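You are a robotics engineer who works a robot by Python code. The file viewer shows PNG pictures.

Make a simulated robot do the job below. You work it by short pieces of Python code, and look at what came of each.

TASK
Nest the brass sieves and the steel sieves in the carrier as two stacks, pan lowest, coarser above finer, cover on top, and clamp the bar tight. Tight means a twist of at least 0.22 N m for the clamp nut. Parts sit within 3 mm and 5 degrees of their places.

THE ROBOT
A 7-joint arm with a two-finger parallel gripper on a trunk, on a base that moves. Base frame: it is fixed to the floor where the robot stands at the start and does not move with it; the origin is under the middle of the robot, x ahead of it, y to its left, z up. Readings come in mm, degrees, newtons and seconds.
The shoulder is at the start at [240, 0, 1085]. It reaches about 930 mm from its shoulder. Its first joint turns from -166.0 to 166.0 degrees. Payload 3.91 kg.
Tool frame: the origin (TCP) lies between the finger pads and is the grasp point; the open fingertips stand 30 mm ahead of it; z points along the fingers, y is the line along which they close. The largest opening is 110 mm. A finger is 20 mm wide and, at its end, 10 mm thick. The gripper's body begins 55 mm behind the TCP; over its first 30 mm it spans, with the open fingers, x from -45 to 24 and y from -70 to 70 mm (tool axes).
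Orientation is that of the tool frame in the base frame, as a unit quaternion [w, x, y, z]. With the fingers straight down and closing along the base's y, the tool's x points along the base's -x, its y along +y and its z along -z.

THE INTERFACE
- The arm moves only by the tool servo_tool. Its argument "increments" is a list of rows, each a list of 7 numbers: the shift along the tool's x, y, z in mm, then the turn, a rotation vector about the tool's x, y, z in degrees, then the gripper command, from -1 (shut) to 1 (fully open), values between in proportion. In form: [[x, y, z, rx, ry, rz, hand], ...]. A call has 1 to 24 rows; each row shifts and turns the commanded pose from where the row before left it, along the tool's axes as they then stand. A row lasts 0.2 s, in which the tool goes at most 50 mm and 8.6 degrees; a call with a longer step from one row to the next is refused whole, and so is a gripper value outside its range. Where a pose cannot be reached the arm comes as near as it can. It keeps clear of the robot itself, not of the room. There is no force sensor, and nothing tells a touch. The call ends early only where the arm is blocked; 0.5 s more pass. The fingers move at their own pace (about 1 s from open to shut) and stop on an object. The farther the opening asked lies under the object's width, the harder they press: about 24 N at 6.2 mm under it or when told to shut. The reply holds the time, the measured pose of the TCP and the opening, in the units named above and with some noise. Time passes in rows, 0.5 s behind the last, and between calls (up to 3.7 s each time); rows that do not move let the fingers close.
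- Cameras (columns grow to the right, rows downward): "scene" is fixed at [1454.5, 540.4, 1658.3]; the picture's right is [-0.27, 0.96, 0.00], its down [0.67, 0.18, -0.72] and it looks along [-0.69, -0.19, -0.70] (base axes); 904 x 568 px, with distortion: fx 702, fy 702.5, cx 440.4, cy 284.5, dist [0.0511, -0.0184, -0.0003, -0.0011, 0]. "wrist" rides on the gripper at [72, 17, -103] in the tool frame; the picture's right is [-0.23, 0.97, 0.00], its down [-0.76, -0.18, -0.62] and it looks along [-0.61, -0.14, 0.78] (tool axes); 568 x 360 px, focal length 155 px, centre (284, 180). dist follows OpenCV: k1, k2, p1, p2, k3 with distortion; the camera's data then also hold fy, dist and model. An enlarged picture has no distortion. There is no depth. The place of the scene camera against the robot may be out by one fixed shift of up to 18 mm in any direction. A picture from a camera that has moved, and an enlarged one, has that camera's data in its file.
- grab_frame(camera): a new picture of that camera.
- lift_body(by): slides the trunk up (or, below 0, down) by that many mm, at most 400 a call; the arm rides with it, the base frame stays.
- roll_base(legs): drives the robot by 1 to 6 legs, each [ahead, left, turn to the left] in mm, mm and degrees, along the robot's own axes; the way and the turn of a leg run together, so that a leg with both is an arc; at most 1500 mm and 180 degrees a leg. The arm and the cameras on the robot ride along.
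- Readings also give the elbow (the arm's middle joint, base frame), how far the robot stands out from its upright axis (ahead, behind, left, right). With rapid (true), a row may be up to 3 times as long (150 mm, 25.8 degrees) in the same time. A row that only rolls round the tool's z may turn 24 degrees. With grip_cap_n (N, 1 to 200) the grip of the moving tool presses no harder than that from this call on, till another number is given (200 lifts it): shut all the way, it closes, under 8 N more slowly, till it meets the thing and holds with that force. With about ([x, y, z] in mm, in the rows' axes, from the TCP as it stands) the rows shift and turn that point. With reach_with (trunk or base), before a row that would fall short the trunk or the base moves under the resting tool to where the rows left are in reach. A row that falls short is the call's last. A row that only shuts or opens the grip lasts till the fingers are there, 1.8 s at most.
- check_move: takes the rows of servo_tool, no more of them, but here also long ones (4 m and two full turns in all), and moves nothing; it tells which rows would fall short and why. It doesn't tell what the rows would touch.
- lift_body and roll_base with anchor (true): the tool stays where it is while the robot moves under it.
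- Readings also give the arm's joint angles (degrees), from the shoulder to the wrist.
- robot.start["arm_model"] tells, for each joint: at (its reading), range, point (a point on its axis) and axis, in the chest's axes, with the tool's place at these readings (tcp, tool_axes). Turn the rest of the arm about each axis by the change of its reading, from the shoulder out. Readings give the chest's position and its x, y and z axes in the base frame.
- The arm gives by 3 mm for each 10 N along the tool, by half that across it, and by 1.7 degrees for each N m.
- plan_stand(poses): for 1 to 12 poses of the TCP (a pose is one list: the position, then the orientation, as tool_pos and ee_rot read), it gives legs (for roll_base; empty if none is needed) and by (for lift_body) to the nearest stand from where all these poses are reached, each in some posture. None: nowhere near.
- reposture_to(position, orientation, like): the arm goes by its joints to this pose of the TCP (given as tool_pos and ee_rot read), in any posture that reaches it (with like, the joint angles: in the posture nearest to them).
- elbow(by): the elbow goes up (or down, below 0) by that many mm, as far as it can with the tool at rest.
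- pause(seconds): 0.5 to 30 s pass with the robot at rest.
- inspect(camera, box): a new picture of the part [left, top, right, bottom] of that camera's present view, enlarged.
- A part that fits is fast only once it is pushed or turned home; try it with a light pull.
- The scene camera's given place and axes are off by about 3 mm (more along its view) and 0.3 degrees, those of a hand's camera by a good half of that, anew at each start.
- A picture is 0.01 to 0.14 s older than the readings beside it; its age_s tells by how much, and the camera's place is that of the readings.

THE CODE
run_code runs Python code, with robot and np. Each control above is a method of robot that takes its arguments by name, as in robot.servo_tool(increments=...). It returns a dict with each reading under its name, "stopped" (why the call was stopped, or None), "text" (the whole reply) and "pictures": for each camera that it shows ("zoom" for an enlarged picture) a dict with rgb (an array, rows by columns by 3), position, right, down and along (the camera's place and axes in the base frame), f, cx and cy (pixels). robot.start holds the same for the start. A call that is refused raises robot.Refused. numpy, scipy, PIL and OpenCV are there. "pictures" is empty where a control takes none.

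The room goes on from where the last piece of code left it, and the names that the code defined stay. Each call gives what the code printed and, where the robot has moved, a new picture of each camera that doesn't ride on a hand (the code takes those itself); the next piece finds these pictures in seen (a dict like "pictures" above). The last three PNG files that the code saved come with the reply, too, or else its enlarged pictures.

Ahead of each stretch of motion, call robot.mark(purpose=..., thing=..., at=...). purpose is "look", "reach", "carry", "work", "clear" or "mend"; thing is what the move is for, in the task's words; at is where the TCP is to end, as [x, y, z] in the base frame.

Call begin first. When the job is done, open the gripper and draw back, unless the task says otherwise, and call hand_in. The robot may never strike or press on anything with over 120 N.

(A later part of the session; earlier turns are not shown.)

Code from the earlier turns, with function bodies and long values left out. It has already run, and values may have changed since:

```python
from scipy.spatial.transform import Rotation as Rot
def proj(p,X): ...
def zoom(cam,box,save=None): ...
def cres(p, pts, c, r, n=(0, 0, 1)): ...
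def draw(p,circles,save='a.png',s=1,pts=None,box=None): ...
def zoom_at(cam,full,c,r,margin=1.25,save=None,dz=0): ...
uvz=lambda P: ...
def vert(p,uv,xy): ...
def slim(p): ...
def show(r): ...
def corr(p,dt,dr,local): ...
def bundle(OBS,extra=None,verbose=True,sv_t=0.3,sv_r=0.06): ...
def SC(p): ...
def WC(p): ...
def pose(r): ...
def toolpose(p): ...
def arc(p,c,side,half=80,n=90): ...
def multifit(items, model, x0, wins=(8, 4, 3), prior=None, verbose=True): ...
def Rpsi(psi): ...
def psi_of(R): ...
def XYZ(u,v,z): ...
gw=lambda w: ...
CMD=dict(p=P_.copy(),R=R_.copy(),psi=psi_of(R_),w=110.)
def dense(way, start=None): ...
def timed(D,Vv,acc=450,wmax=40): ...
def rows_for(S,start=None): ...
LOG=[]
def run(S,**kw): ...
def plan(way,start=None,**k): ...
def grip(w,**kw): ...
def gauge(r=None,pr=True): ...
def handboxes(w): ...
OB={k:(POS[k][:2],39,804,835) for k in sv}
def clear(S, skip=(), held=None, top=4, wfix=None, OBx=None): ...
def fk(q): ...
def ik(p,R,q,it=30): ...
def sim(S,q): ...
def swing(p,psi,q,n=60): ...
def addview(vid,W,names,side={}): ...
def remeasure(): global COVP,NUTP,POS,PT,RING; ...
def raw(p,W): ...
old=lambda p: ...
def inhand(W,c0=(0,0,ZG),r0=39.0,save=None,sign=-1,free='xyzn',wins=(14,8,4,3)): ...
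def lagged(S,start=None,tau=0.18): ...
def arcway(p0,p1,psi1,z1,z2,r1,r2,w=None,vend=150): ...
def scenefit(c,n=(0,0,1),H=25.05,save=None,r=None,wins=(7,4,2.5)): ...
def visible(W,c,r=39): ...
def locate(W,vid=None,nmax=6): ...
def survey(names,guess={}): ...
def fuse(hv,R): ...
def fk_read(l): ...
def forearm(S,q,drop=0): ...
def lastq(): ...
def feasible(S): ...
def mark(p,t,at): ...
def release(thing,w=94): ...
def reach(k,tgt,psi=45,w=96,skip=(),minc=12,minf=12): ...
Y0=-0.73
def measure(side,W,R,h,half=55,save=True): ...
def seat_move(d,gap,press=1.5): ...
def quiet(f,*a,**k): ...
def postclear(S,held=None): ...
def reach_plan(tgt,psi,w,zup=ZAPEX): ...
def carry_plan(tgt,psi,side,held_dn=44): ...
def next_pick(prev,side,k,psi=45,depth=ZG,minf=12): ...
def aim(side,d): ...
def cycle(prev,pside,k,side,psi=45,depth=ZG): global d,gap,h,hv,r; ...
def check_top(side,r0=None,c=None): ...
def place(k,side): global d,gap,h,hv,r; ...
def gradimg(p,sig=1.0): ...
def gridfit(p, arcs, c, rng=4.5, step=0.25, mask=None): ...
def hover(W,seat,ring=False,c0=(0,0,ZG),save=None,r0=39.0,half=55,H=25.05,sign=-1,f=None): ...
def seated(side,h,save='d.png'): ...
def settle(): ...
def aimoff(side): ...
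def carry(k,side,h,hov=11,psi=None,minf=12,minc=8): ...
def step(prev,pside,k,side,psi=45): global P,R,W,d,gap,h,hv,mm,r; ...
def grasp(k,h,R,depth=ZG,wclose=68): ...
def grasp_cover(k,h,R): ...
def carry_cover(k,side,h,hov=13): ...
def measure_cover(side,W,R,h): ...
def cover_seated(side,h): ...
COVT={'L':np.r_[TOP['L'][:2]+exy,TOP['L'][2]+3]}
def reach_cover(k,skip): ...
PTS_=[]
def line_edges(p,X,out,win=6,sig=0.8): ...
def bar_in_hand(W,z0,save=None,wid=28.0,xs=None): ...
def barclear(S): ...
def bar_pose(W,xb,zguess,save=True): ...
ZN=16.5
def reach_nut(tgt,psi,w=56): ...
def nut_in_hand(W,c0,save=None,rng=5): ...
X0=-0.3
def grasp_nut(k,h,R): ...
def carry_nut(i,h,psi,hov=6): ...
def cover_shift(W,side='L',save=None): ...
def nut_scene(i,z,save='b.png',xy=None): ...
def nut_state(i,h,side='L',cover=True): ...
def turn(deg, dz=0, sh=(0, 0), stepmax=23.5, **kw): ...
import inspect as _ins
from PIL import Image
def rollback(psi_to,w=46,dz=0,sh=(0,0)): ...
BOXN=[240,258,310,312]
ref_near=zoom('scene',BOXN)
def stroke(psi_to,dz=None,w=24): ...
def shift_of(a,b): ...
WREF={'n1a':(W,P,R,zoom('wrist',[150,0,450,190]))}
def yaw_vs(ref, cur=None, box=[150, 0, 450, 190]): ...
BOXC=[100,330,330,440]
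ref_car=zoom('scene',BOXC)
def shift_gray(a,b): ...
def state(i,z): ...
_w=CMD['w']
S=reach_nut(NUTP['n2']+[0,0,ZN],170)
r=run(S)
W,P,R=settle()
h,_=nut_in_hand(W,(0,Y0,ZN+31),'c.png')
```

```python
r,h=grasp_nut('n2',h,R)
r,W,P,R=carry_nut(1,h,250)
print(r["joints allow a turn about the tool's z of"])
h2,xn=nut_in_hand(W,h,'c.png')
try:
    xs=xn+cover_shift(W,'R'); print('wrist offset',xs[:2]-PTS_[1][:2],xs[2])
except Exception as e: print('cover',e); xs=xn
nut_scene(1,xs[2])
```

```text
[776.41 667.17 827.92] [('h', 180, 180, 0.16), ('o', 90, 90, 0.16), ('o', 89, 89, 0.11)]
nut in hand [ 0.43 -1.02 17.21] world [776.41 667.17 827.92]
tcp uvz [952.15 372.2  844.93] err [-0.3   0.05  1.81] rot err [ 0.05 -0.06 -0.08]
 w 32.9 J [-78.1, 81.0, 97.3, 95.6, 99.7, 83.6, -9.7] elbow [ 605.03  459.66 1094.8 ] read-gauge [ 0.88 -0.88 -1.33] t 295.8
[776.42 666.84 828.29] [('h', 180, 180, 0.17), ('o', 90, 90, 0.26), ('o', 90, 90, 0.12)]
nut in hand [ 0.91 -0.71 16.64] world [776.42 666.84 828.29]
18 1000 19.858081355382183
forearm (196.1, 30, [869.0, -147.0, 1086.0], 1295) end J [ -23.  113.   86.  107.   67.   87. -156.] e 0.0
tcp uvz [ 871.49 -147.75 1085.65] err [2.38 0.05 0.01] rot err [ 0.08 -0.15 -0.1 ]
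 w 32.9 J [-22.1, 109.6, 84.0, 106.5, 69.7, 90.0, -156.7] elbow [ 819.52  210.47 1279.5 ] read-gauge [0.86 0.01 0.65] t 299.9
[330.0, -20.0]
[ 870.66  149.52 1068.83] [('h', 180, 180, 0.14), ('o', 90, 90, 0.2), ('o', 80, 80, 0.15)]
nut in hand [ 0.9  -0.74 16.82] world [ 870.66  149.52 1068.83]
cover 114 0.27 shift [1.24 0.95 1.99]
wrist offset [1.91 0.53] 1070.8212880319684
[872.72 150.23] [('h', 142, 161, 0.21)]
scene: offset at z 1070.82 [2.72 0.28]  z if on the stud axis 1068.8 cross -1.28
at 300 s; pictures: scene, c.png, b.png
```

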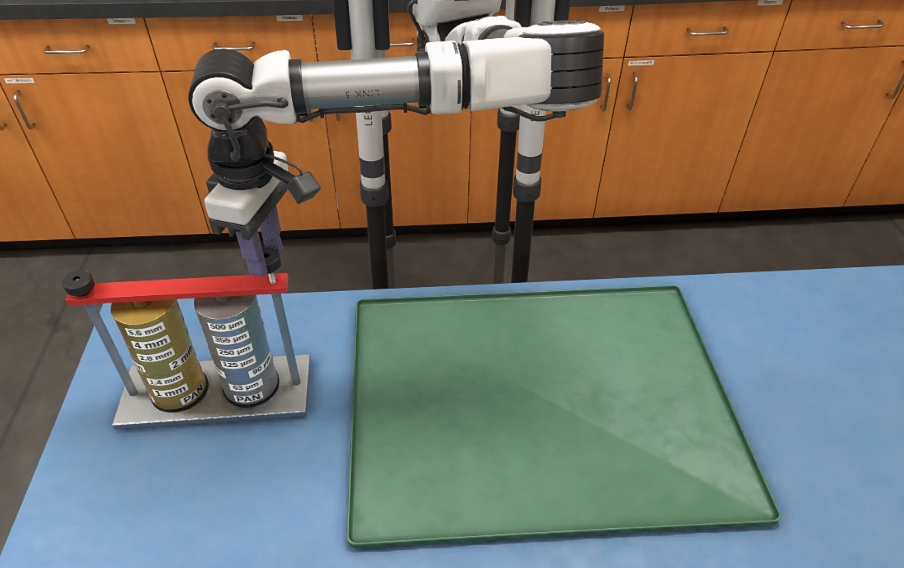

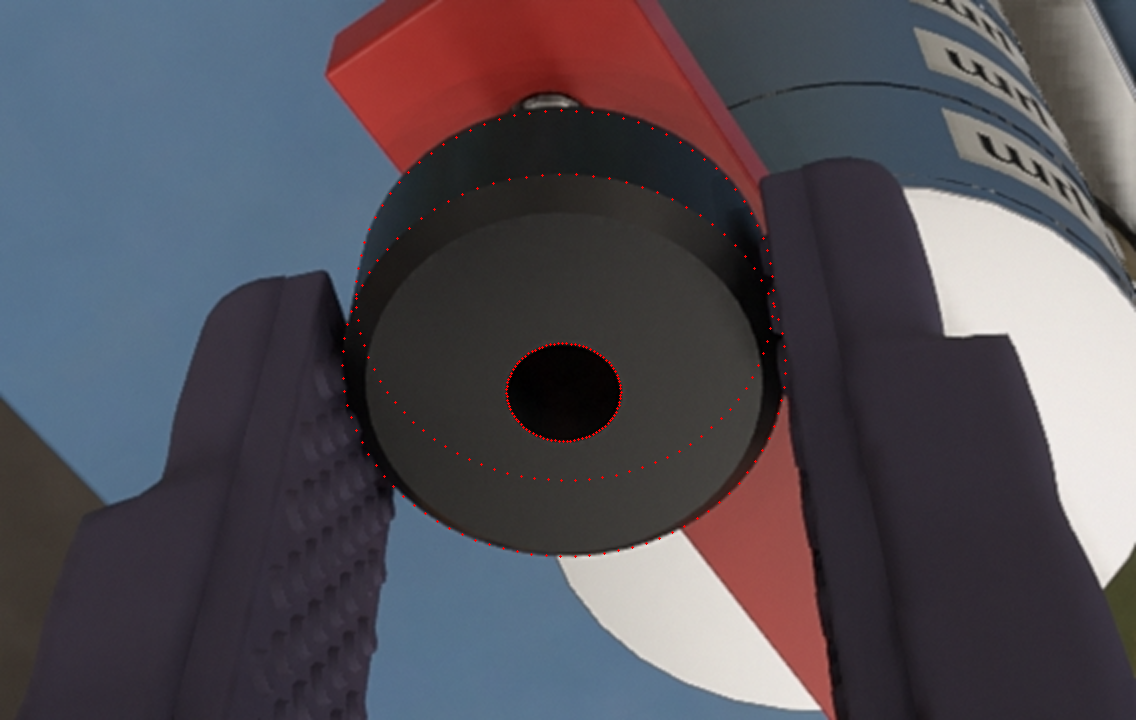

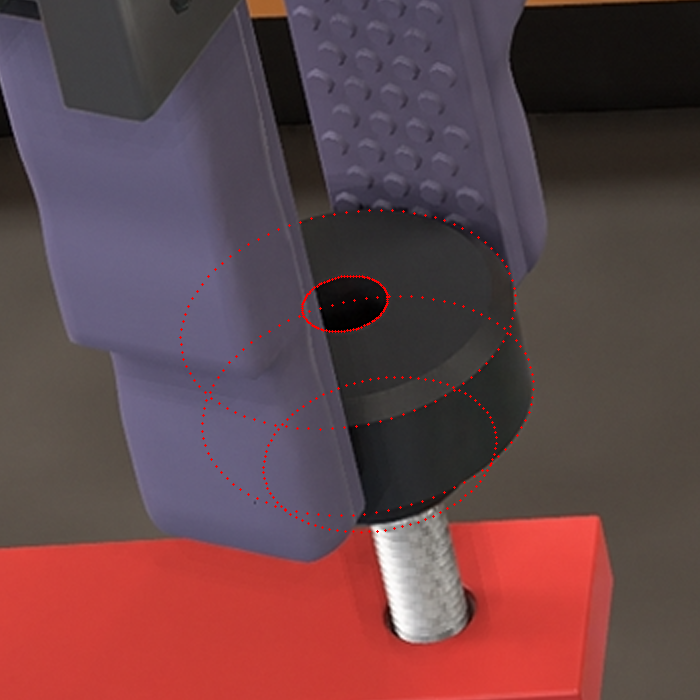

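```python
W=robot.grab_frame(camera='wrist')['pictures']['wrist']; P,R=toolpose(W)
h2,xn=nut_in_hand(W,h2)
n=-R[:,2]
c=xn-np.array([0,0,45.0])
q=WC(zoom_at('wrist',W,c,8,1.1))
ax=np.array([xn-np.array([0,0,d]) for d in np.linspace(36,50,15)])
draw(q,[(xn-[0,0,45],4.0),(xn-[0,0,45],5.0),(xn-[0,0,41],4.0)],'c.png',2,pts=proj(q,ax))
print(q['f'],R, np.linalg.norm(np.array(q['position'])-c)/q['f']/2,'mm/px')
```

```text
[ 870.66  149.53 1068.83] [('h', 180, 180, 0.14), ('o', 90, 90, 0.2), ('o', 80, 80, 0.15)]
nut in hand [ 0.9  -0.74 16.82] world [ 870.66  149.53 1068.83]
930.6 [[ 0.01  1.    0.  ]
 [ 1.   -0.01  0.  ]
 [ 0.    0.   -1.  ]] 0.09756699870626884 mm/px
at 300 s; pictures: c.png
```

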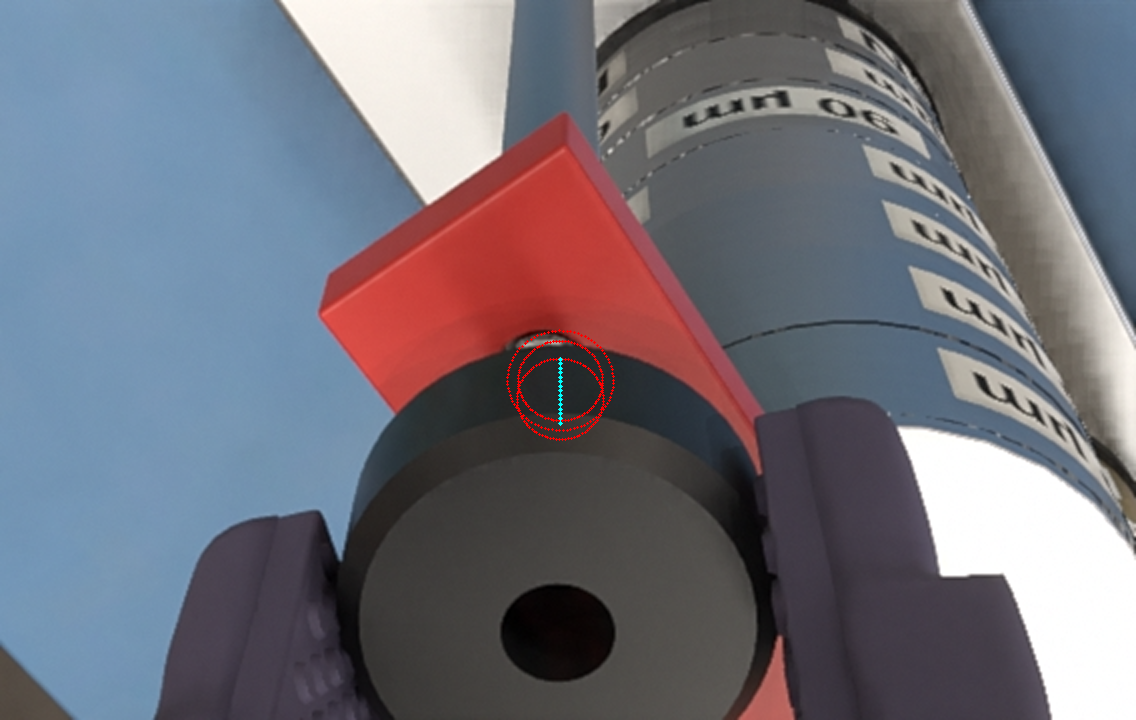

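```python
p0=CMD['p'].copy(); d=np.array([-1.8,0.3,0])
mark('carry','clamp nut',p0+d+[0,0,-20])
S=np.array([np.r_[p0+d+[0,0,-1.5],CMD['psi']-1,24],np.r_[p0+d+[0,0,-4],CMD['psi']-2,24],np.r_[p0+d+[0,0,-6.5],CMD['psi']-3,24],np.r_[p0+d+[0,0,-9],CMD['psi']-4,24]])
r=run(S)
o,h2,W=nut_state(1,h2,'R')
```

```text
tcp uvz [ 869.16 -144.84 1080.12] err [1.03 1.73 3.48] rot err [ 0.23 -0.51 -0.06]
 w 32.9 J [-22.4, 108.9, 84.1, 107.7, 70.7, 89.6, -153.5] elbow [ 819.22  209.3  1273.6 ] read-gauge [ 0.01 -1.87  0.28] t 301.4
chest [-0.0001, 0.0001, 1.0]
[ 867.69  151.59 1063.29] [('h', 180, 180, 0.13), ('o', 90, 90, 0.2), ('o', 82, 82, 0.16)]
nut in hand [ 0.9  -0.73 16.83] world [ 867.69  151.59 1063.29]
cover 123 0.26 shift [ 1.73 -0.81  1.65]
wrist offset [-0.58  0.84] 1064.9406477999446
[870.38 150.62] [('h', 156, 165, 0.15)]
scene: offset at z 1064.94 [0.38 0.68]  z if on the stud axis 1064.36 cross 0.35
at 301 s; pictures: scene, b.png
```

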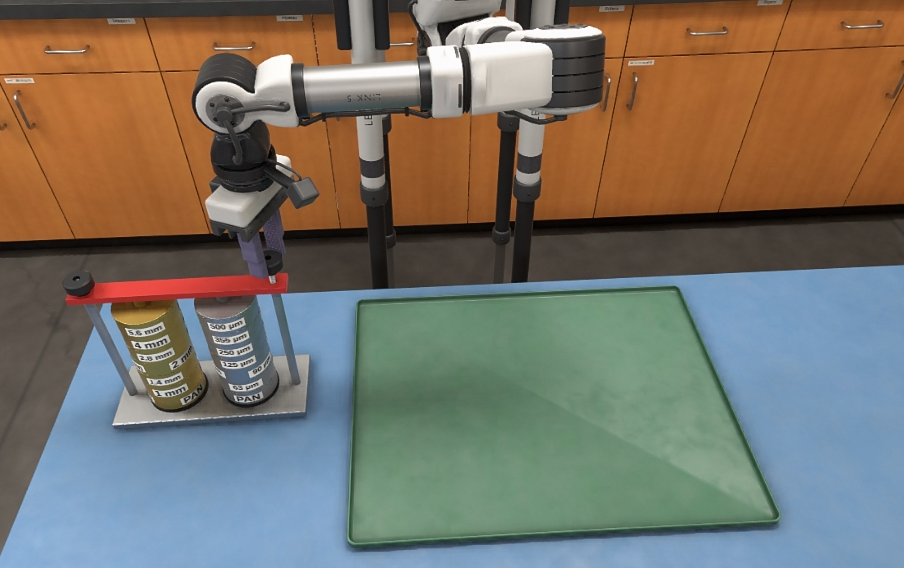

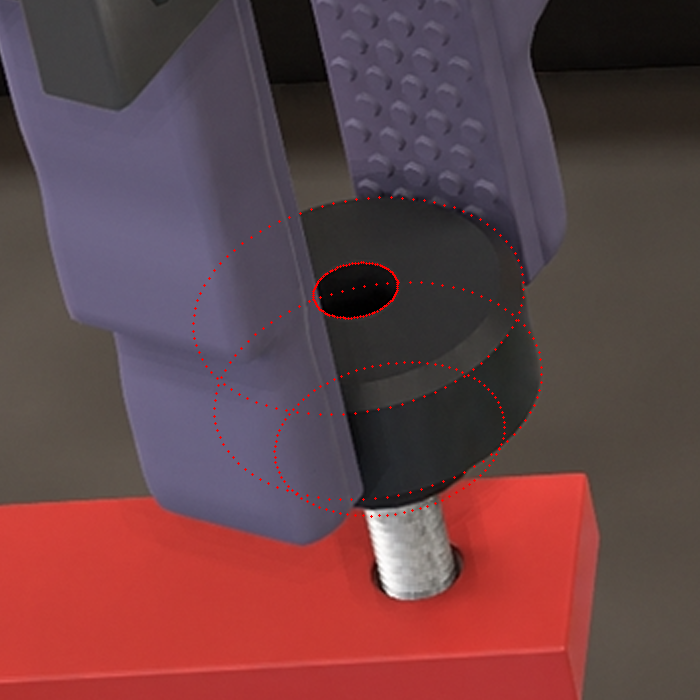

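```python
mark('work','clamp nut',CMD['p']+[0,0,-1])
r=turn(26,dz=-1,sh=(0,-0.3),stepmax=13)
o,h2,W=nut_state(1,h2,'R')
```

```text
tcp uvz [ 869.94 -146.67 1077.27] err [2.36 0.56 1.63] rot err [ 0.32 -0.28 -0.12]
 w 32.9 J [-21.9, 106.4, 82.8, 107.7, 72.6, 91.8, -128.2] elbow [ 824.44  213.62 1262.2 ] read-gauge [-1.22  0.2  -0.07] t 302.2
chest [0.0001, 0.0001, 1.0]
[ 869.22  150.1  1060.02] [('h', 180, 180, 0.23), ('o', 90, 90, 0.27), ('o', 85, 85, 0.21)]
nut in hand [ 0.58 -0.79 17.26] world [ 869.22  150.1  1060.02]
cover 88 0.33 shift [1.02 0.03 0.51]
wrist offset [0.24 0.18] 1060.5246714204814
[869.62 149.74] [('h', 180, 180, 0.12)]
scene: offset at z 1060.52 [-0.37 -0.2 ]  z if on the stud axis 1060.88 cross 0.04
at 302 s; pictures: scene, b.png
```

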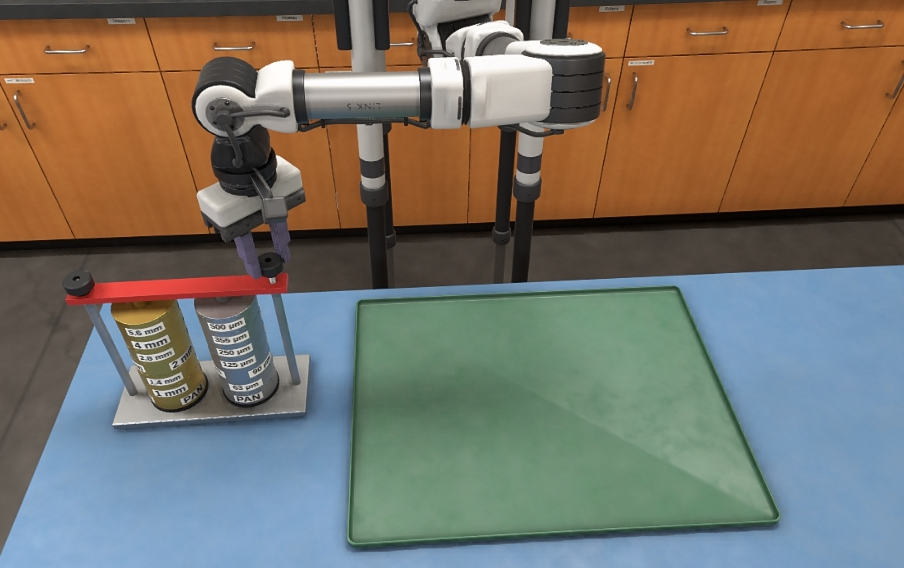

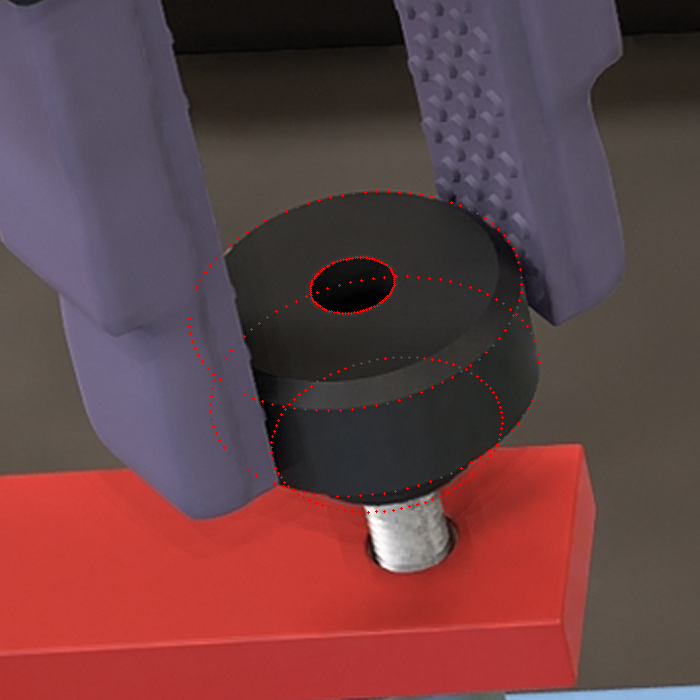

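```python
p0=CMD['p'].copy()
mark('carry','clamp nut',p0+[0,0,-12.5])
S=np.array([np.r_[p0+[-0.2,0,-z],CMD['psi']-a,24] for z,a in((3.5,2),(7.5,4),(10.5,6),(12.5,8))])
r=run(S)
o,h2,W=nut_state(1,h2,'R',cover=False)
print('bar near end shift',shift_of(ref_near,zoom('scene',BOXN)))
```

```text
tcp uvz [ 870.35 -145.33 1066.94] err [2.51 1.97 3.8 ] rot err [ 0.25 -0.07  0.02]
 w 32.9 J [-21.8, 104.2, 82.7, 108.0, 74.4, 92.5, -120.7] elbow [ 827.53  210.95 1246.3 ] read-gauge [ 0.23 -1.61 -0.04] t 303.3
chest [-0.0001, 0.0, 1.0]
[ 869.59  151.8  1050.21] [('h', 165, 167, 0.22), ('o', 90, 90, 0.15), ('o', 81, 81, 0.14)]
nut in hand [ 1.01 -0.68 16.73] world [ 869.59  151.8  1050.21]
[870.2  150.11] [('h', 180, 180, 0.12)]
scene: offset at z 1050.21 [0.2  0.16]  z if on the stud axis 1049.99 cross 0.02
bar near end shift (array([0.07, 0.21]), 0.8898622364986237)
at 303 s; pictures: scene, b.png
```

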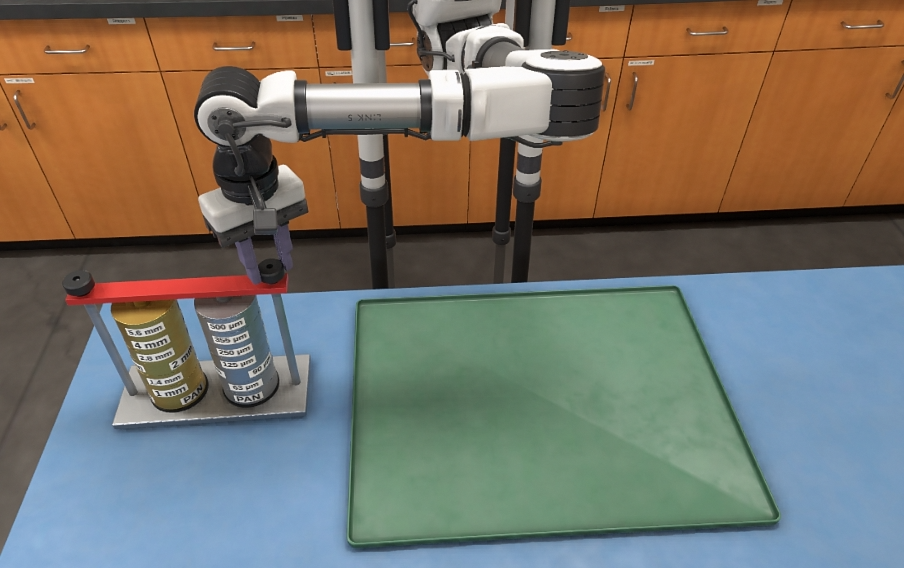

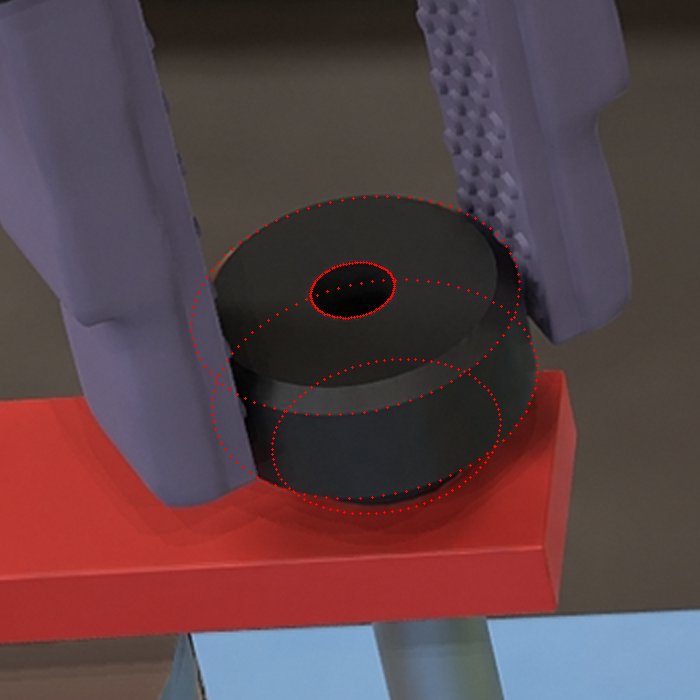

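```python
def stroke2(psi_to,e,dz=None,w=24):
    p=CMD['p'].copy(); a0=CMD['psi']; deg=a0-psi_to; n=int(np.ceil(abs(deg)/23.5)); f=np.arange(1,n+1)/n
    dz=-1.25*deg/360 if dz is None else dz; e=np.r_[e,0]; c=p+Rpsi(a0)@e
    S=([np.r_[p,a0,w]] if CMD['w']!=w else [])+[np.r_[c-Rpsi(a0-deg*t)@e+[0,0,dz*t],a0-deg*t,w] for t in f]
    return run(np.array(S)),c
mark('work','clamp nut',CMD['p']+[0,0,-1])
r,C1=stroke2(-70,(1.1,0),dz=-1.2)
W,P,R=gauge(r); print(r['chest axes'][2], r["joints allow a turn about the tool's z of"],C1,CMD['p'])
h2,xn=nut_in_hand(W,h2,'c.png')
print('carrier',shift_gray(ref_car,zoom('scene',BOXC)))
WREF['n2a']=(W,P,R)
```

```text
tcp uvz [ 870.67 -145.44 1065.27] err [1.46 1.95 3.33] rot err [-0.29 -0.22 -0.02]
 w 32.9 J [-20.9, 97.8, 78.3, 107.9, 79.0, 98.3, 160.1] elbow [ 836.92  211.15 1210.5 ] read-gauge [ 1.49 -1.3  -0.37] t 306.2
[-0.0002, 0.0001, 1.0] [10.0, -340.0] [ 867.65  149.4  1063.14] [ 868.35  148.55 1061.94]
[ 868.78  150.61 1048.45] [('h', 151, 160, 0.13), ('o', 90, 90, 0.13), ('o', 82, 82, 0.18)]
nut in hand [ 0.85 -0.72 16.81] world [ 868.78  150.61 1048.45]
carrier (array([ 0.01, -0.02], dtype=float32), 0.009, 0.956)
at 306 s; pictures: scene, c.png
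```

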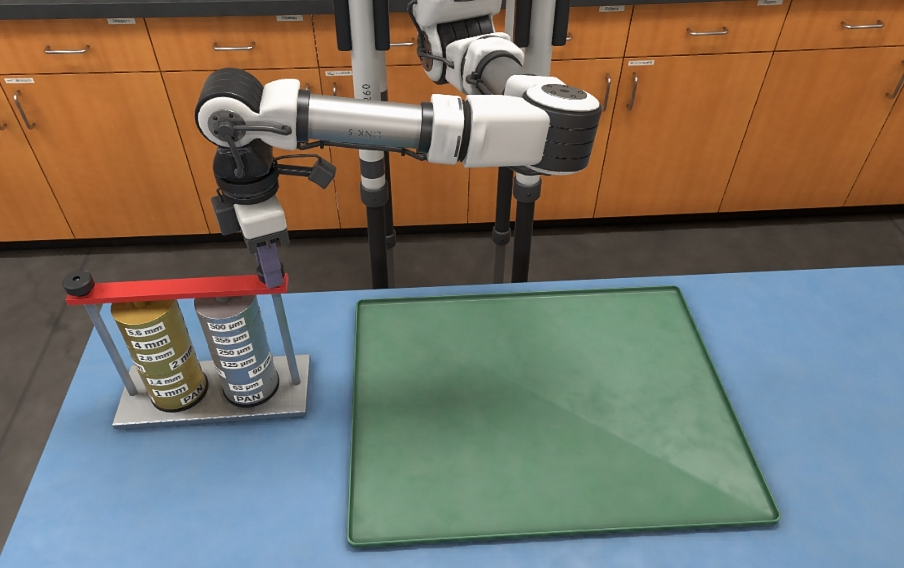

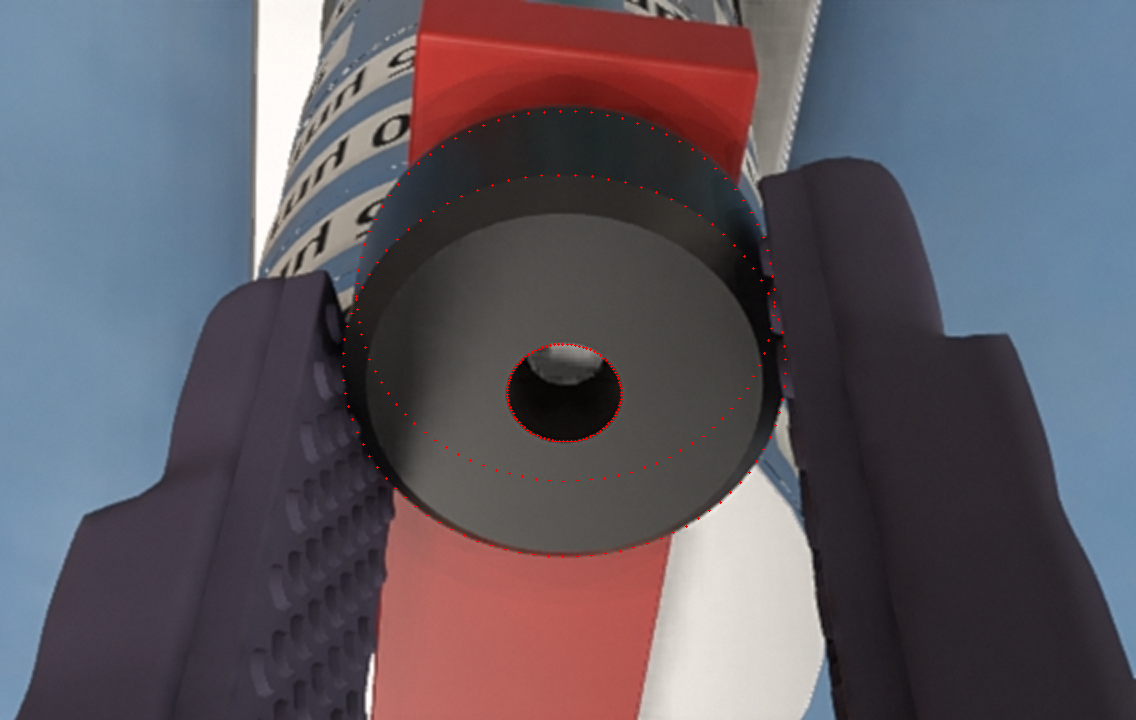

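```python
BOXF=[56,268,130,318]
sh=C1[:2]+[0.3,0.0]-CMD['p'][:2]
mark('work','clamp nut',CMD['p']+np.r_[sh,0.5])
r=rollback(248,w=44,dz=0.5,sh=sh)
W,P,R=gauge(r); print(LOG[-1]['chest axes'][2], r["joints allow a turn about the tool's z of"])
h,xn=nut_in_hand(W,(X0,Y0,15.5))
nut_scene(1,1049.0)
ref_far=zoom('scene',BOXF)
```

```text
tcp uvz [ 867.86 -144.85 1061.76] err [-0.99  0.73 -0.68] rot err [ 0.03 -0.04 -0.01]
 w 43.8 J [-22.6, 111.7, 88.6, 108.6, 69.0, 84.3, -154.4] elbow [ 810.98  212.71 1290.7 ] read-gauge [ 1.04 -1.63  0.44] t 310.1
[0.0001, 0.0, 1.0] [330.0, -20.0]
[ 868.36  151.26 1047.83] [('h', 155, 163, 0.15), ('o', 90, 90, 0.15), ('o', 82, 82, 0.15)]
nut in hand [ 1.19  1.33 13.93] world [ 868.36  151.26 1047.83]
[870.01 150.  ] [('h', 180, 180, 0.12)]
scene: offset at z 1049.0 [0.02 0.05]  z if on the stud axis 1048.96 cross 0.03
at 310 s; pictures: scene, b.png
```

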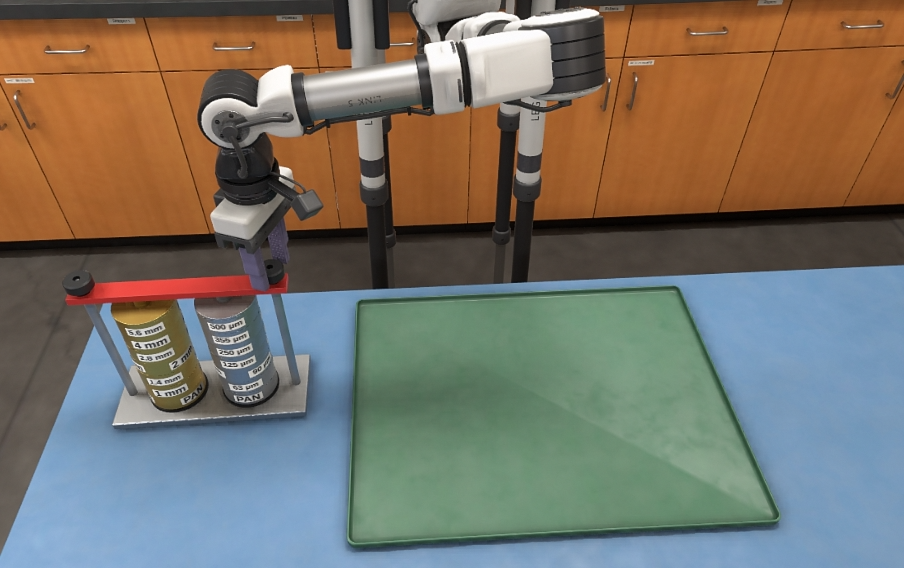

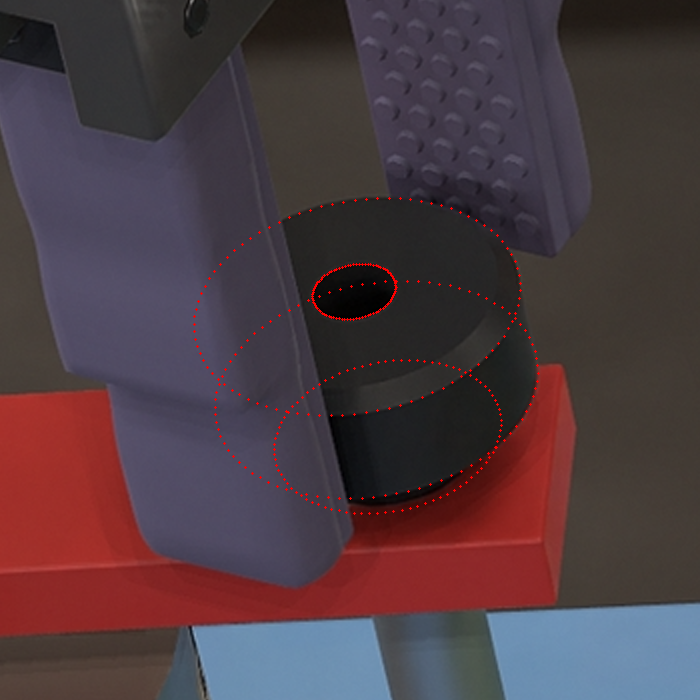

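```python
def stroke3(psi_to,d=None,w=24,dz=None):
    p=CMD['p'].copy(); a0=CMD['psi']; deg=a0-psi_to; n=int(np.ceil(abs(deg)/23.5)); f=np.arange(1,n+1)/n
    dz=-1.25*deg/360 if dz is None else dz; S=[]
    if d is not None: p=p+d; S.append(np.r_[p,a0,CMD['w']])
    if CMD['w']!=w: S.append(np.r_[p,a0,w])
    S+=[np.r_[p+[0,0,dz*t],a0-deg*t,w] for t in f]
    return run(np.array(S))
d=R@np.array([h[0]-X0,h[1]-Y0,0])*0.8; d[2]=1.0; print(d)
mark('work','clamp nut',CMD['p']+d-[0,0,1.1])
r=stroke3(-72,d)
W,P,R=gauge(r); print(r['chest axes'][2], r["joints allow a turn about the tool's z of"])
h2,xn=nut_in_hand(W,(X0,Y0,15)); WREF['n2b']=(W,P,R)
try: yaw_vs(WREF['n2a'][0],W)
except Exception as e: print(e)
Image.fromarray(W['rgb']).resize((1136,720)).save('a.png')
r=rollback(248,w=44)
W,P,R=gauge(r); print(LOG[-1]['chest axes'][2], r["joints allow a turn about the tool's z of"])
h,xn=nut_in_hand(W,(X0,Y0,15))
nut_scene(1,1047.85)
print('bar far end shift',shift_of(ref_far,zoom('scene',BOXF)),'carrier',shift_gray(ref_car,zoom('scene',BOXC)))
```

```text
[1.7  1.11 1.  ]
tcp uvz [ 870.29 -145.26 1063.83] err [-0.27  0.04  1.5 ] rot err [-0.15 -0.1  -0.24]
 w 32.2 J [-20.8, 96.9, 78.2, 108.1, 79.6, 98.9, 162.1] elbow [ 835.95  209.27 1208.6 ] read-gauge [ 0.51 -0.55 -0.93] t 314.1
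[-0.0002, 0.0, 1.0] [10.0, -340.0]
[ 868.82  150.12 1048.68] [('h', 138, 140, 0.12), ('o', 90, 90, 0.14), ('o', 85, 85, 0.15)]
nut in hand [ 0.05 -0.71 15.15] world [ 868.82  150.12 1048.68]
hand turned vs ref (tool axes, deg; +z = further clockwise) [-0.04  0.13  0.09] n 129 rms 2.08
tcp uvz [ 871.92 -144.06 1061.94] err [ 0.87  1.71 -0.39] rot err [-0.15 -0.15 -0.04]
 w 43.9 J [-22.8, 110.7, 87.9, 108.2, 69.7, 85.4, -154.3] elbow [ 814.64  214.08 1283.4 ] read-gauge [-0.13 -0.12 -0.04] t 317.8
[0.0, 0.0, 1.0] [330.0, -20.0]
[ 870.13  151.28 1048.11] [('h', 142, 145, 0.13), ('o', 90, 90, 0.12), ('o', 80, 80, 0.14)]
nut in hand [-0.92 -0.4  13.83] world [ 870.13  151.28 1048.11]
[869.96 149.96] [('h', 171, 176, 0.13)]
scene: offset at z 1047.85 [-0.04  0.01]  z if on the stud axis 1047.87 cross 0.03
bar far end shift (array([ 0., -0.]), 0.9999466140054677) carrier (array([ 0.01, -0.02], dtype=float32), 0.007, 0.961)
at 318 s; pictures: scene, a.png, b.png
```

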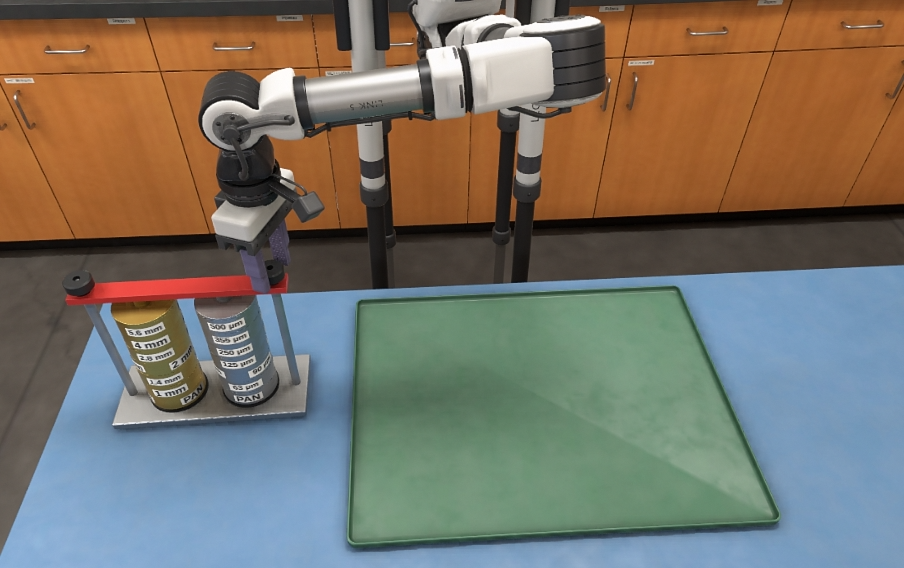

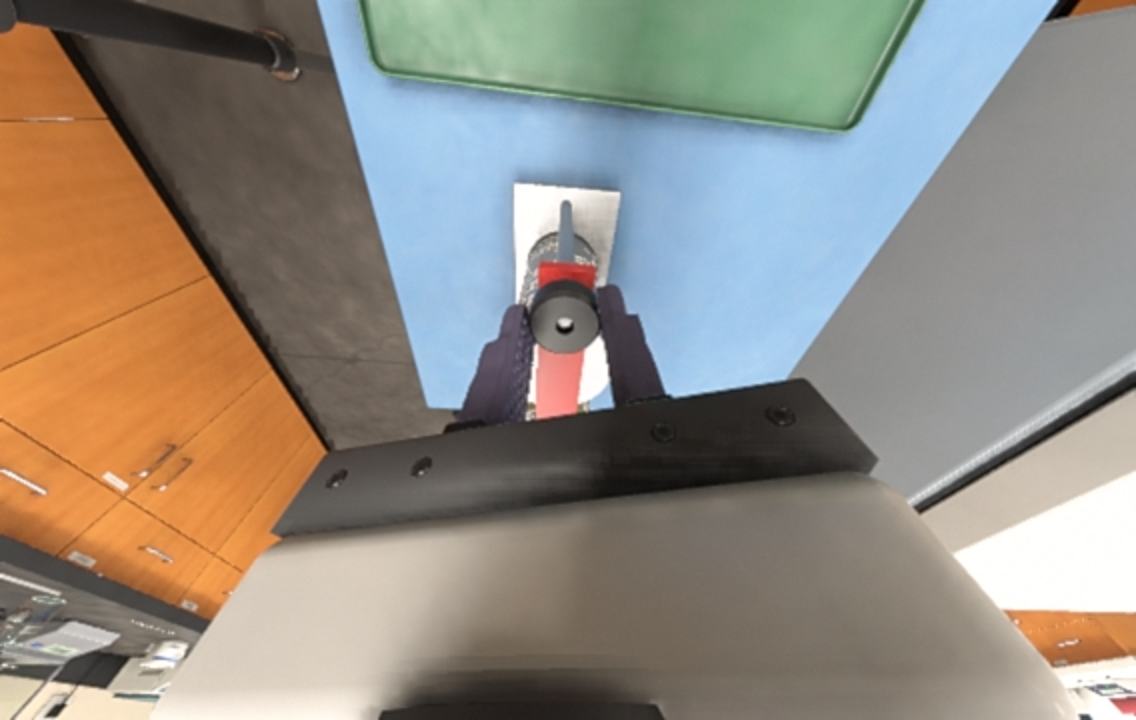

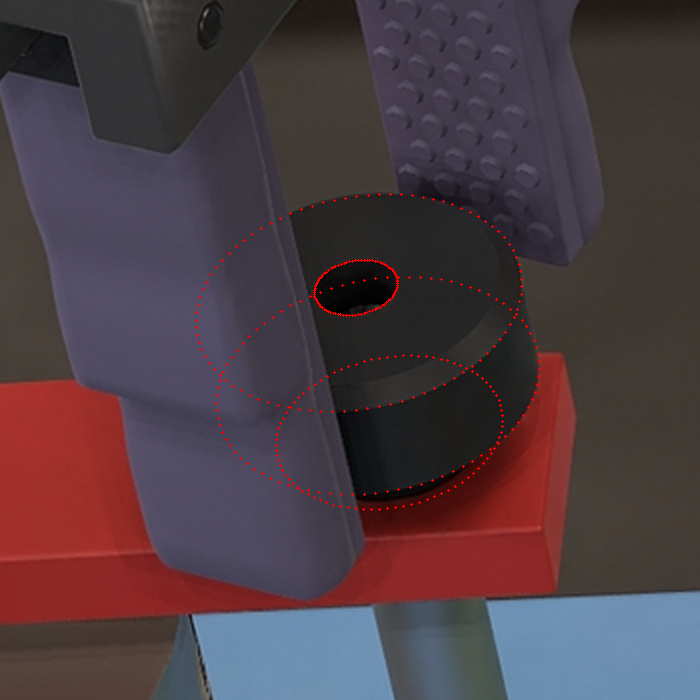

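```python
mark('work','clamp nut',CMD['p']-[0,0,1.1])
r=stroke3(-72)
W,P,R=gauge(r); print(r['chest axes'][2], r["joints allow a turn about the tool's z of"])
h2,xn=nut_in_hand(W,(X0,Y0,14)); WREF['n2c']=(W,P,R)
y=yaw_vs(WREF['n2b'][0],W)
print('bar far end shift',shift_of(ref_far,zoom('scene',BOXF)))
assert y[2]>-0.45
r=rollback(248,w=44,dz=1.2)
W,P,R=gauge(r); print(LOG[-1]['chest axes'][2], r["joints allow a turn about the tool's z of"])
h,xn=nut_in_hand(W,(X0,Y0,15))
nut_scene(1,1046.75)
print('bar far end shift',shift_of(ref_far,zoom('scene',BOXF)),'carrier',shift_gray(ref_car,zoom('scene',BOXC)))
```

```text
tcp uvz [ 870.36 -143.06 1061.35] err [-0.92  2.14  0.13] rot err [ 0.24  0.16 -0.24]
 w 33.1 J [-20.7, 96.8, 78.2, 108.1, 79.7, 99.2, 162.1] elbow [ 835.94  206.83 1205.2 ] read-gauge [ 1.27 -1.45 -0.15] t 321.7
[0.0, 0.0003, 1.0] [10.0, -340.0]
[ 868.76  151.51 1047.98] [('h', 136, 136, 0.16), ('o', 90, 90, 0.19), ('o', 80, 80, 0.15)]
nut in hand [-0.99 -0.66 13.36] world [ 868.76  151.51 1047.98]
hand turned vs ref (tool axes, deg; +z = further clockwise) [-0.04  0.4   0.33] n 112 rms 0.044
bar far end shift (array([-0.,  0.]), 0.9999295113568537)
tcp uvz [ 870.34 -144.88 1062.85] err [-0.34  0.41  0.43] rot err [-0.2  -0.04 -0.04]
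 w 44.2 J [-22.7, 110.0, 87.3, 108.2, 70.1, 86.2, -154.6] elbow [ 815.87  213.65 1281.5 ] read-gauge [0.39 0.38 0.05] t 325.5
[-0.0002, -0.0001, 1.0] [330.0, -20.0]
[ 869.25  150.46 1047.38] [('h', 136, 136, 0.17), ('o', 90, 90, 0.1), ('o', 85, 85, 0.11)]
nut in hand [-0.41 -0.06 15.47] world [ 869.25  150.46 1047.38]
[869.98 149.94] [('h', 149, 150, 0.18)]
scene: offset at z 1046.75 [-0.02 -0.01]  z if on the stud axis 1046.77 cross 0.0
bar far end shift (array([0., 0.]), 0.9999332943528334) carrier (array([ 0.01, -0.02], dtype=float32), 0.008, 0.9608)
at 326 s; pictures: scene, b.png
```

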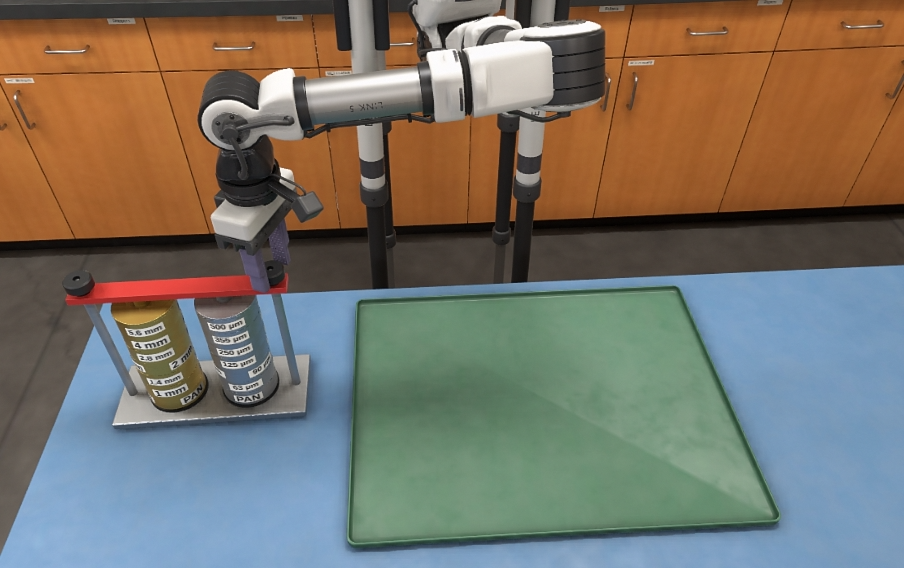

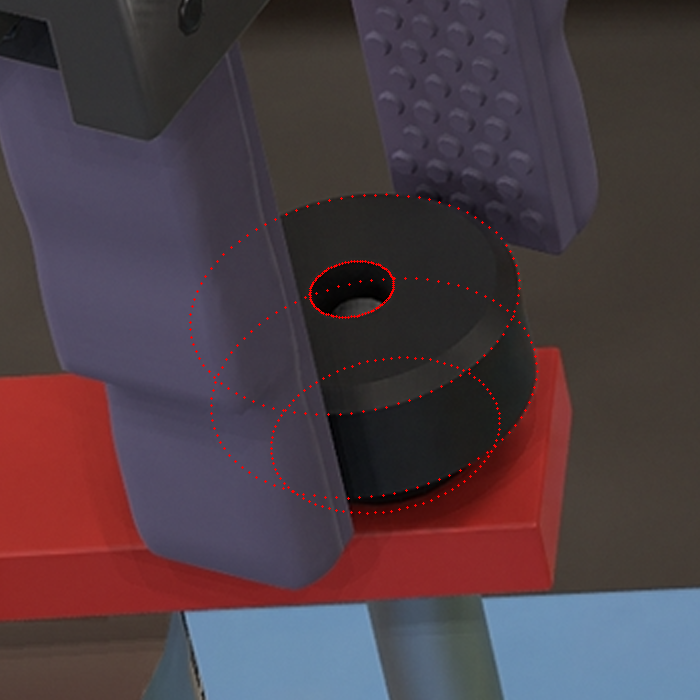

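```python
mark('work','clamp nut',CMD['p']-[0,0,0.5])
r=stroke3(248-115,dz=-0.3)
W,P,R=gauge(r); print(r['chest axes'][2], r["joints allow a turn about the tool's z of"])
def read_yaw(r):
    Rr=Rot.from_quat(np.roll(r['ee_rot'],-1)).as_matrix(); return np.degrees(Rot.from_matrix(Rr@CMD['R'].T).as_rotvec()).round(2)
print('reading rot err',read_yaw(r))
h2,xn=nut_in_hand(W,(X0,Y0,15.5),'c.png')
print('bar far end shift',shift_of(ref_far,zoom('scene',BOXF)),'carrier',shift_gray(ref_car,zoom('scene',BOXC)))
```

```text
tcp uvz [ 871.18 -145.61 1061.77] err [ 0.69  0.01 -0.35] rot err [-0.01  0.08 -0.33]
 w 32.7 J [-21.4, 99.8, 80.3, 108.1, 77.6, 96.0, -42.2] elbow [ 833.21  210.54 1222.  ] read-gauge [ 0.85 -0.62  1.53] t 327.6
[0.0001, -0.0002, 1.0] [210.0, -130.0]
reading rot err [-0.11  0.03 -0.32]
[ 870.31  151.28 1046.42] [('h', 135, 139, 0.16), ('o', 90, 90, 0.16), ('o', 87, 88, 0.17)]
nut in hand [-0.37 -0.67 15.35] world [ 870.31  151.28 1046.42]
bar far end shift (array([-0.01, -0.03]), 0.9999155115231708) carrier (array([-0.01, -0.05], dtype=float32), -0.013, 0.9555)
at 328 s; pictures: scene, c.png
```

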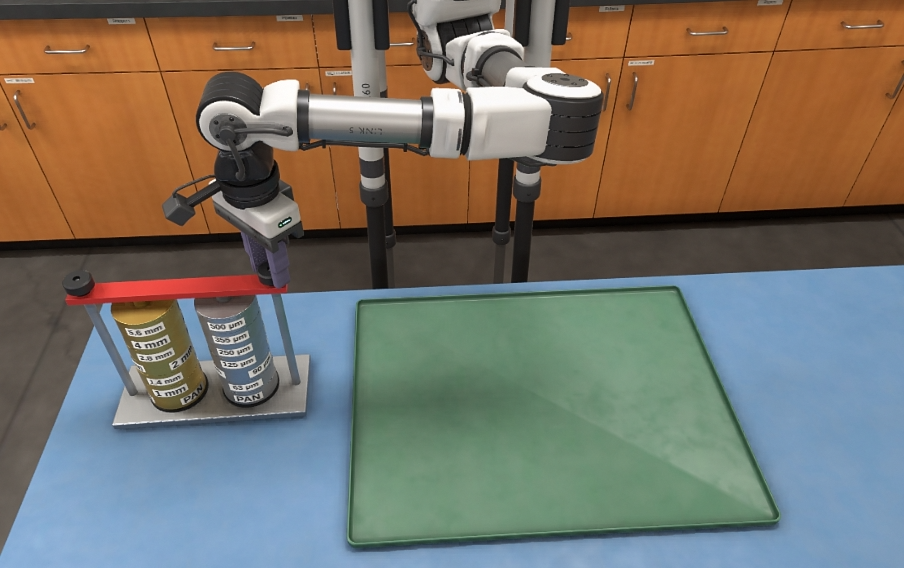

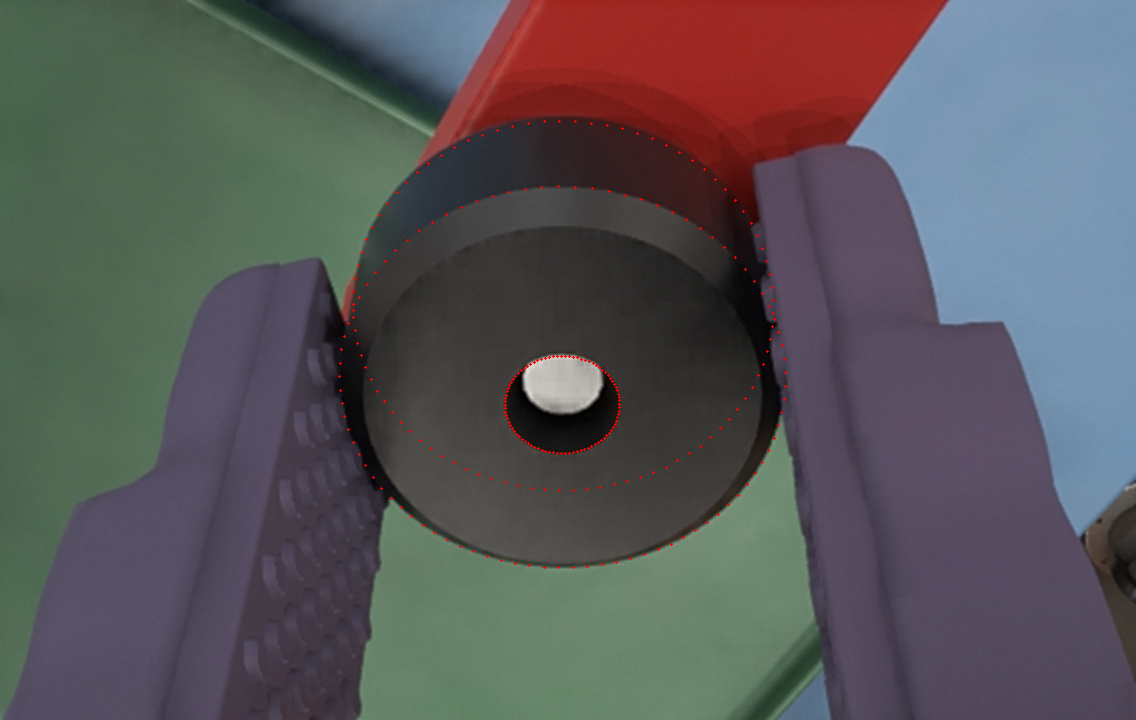

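```python
def report(i,z,BOX,ref):
    r=LOG[-1]; W,P,R=gauge(r); print(r['chest axes'][2], r["joints allow a turn about the tool's z of"],'reading rot err',read_yaw(r))
    h2,xn=nut_in_hand(W,(X0,Y0,15.3),'c.png')
    nut_scene(i,z)
    print('bar other end shift',shift_of(ref,zoom('scene',BOX)),'carrier',shift_gray(ref_car,zoom('scene',BOXC)))
    return W
mark('work','clamp nut',CMD['p']-[0,0,0.25])
r=stroke3(58,dz=-0.2)
W=report(1,1046.2,BOXF,ref_far)
```

```text
tcp uvz [ 870.21 -145.69 1061.46] err [-0.2  -0.39 -0.46] rot err [-0.02  0.05  0.6 ]
 w 32.5 J [-21.1, 97.5, 79.0, 108.2, 79.3, 98.0, 31.5] elbow [ 834.9   211.43 1210.8 ] read-gauge [0.75 0.48 0.84] t 328.8
[0.0002, 0.0, 1.0] [140.0, -210.0] reading rot err [0.   0.   0.61]
[ 870.02  149.19 1045.92] [('h', 138, 139, 0.29), ('o', 90, 90, 0.14), ('o', 69, 69, 0.13)]
nut in hand [ 0.78 -0.76 15.54] world [ 870.02  149.19 1045.92]
[869.97 149.97] [('h', 143, 149, 0.2)]
scene: offset at z 1046.2 [-0.02  0.02]  z if on the stud axis 1046.21 cross 0.03
bar other end shift (array([-0.  , -0.04]), 0.9998673951344883) carrier (array([-0.  , -0.06], dtype=float32), -0.025, 0.9563)
at 329 s; pictures: scene, c.png, b.png
```

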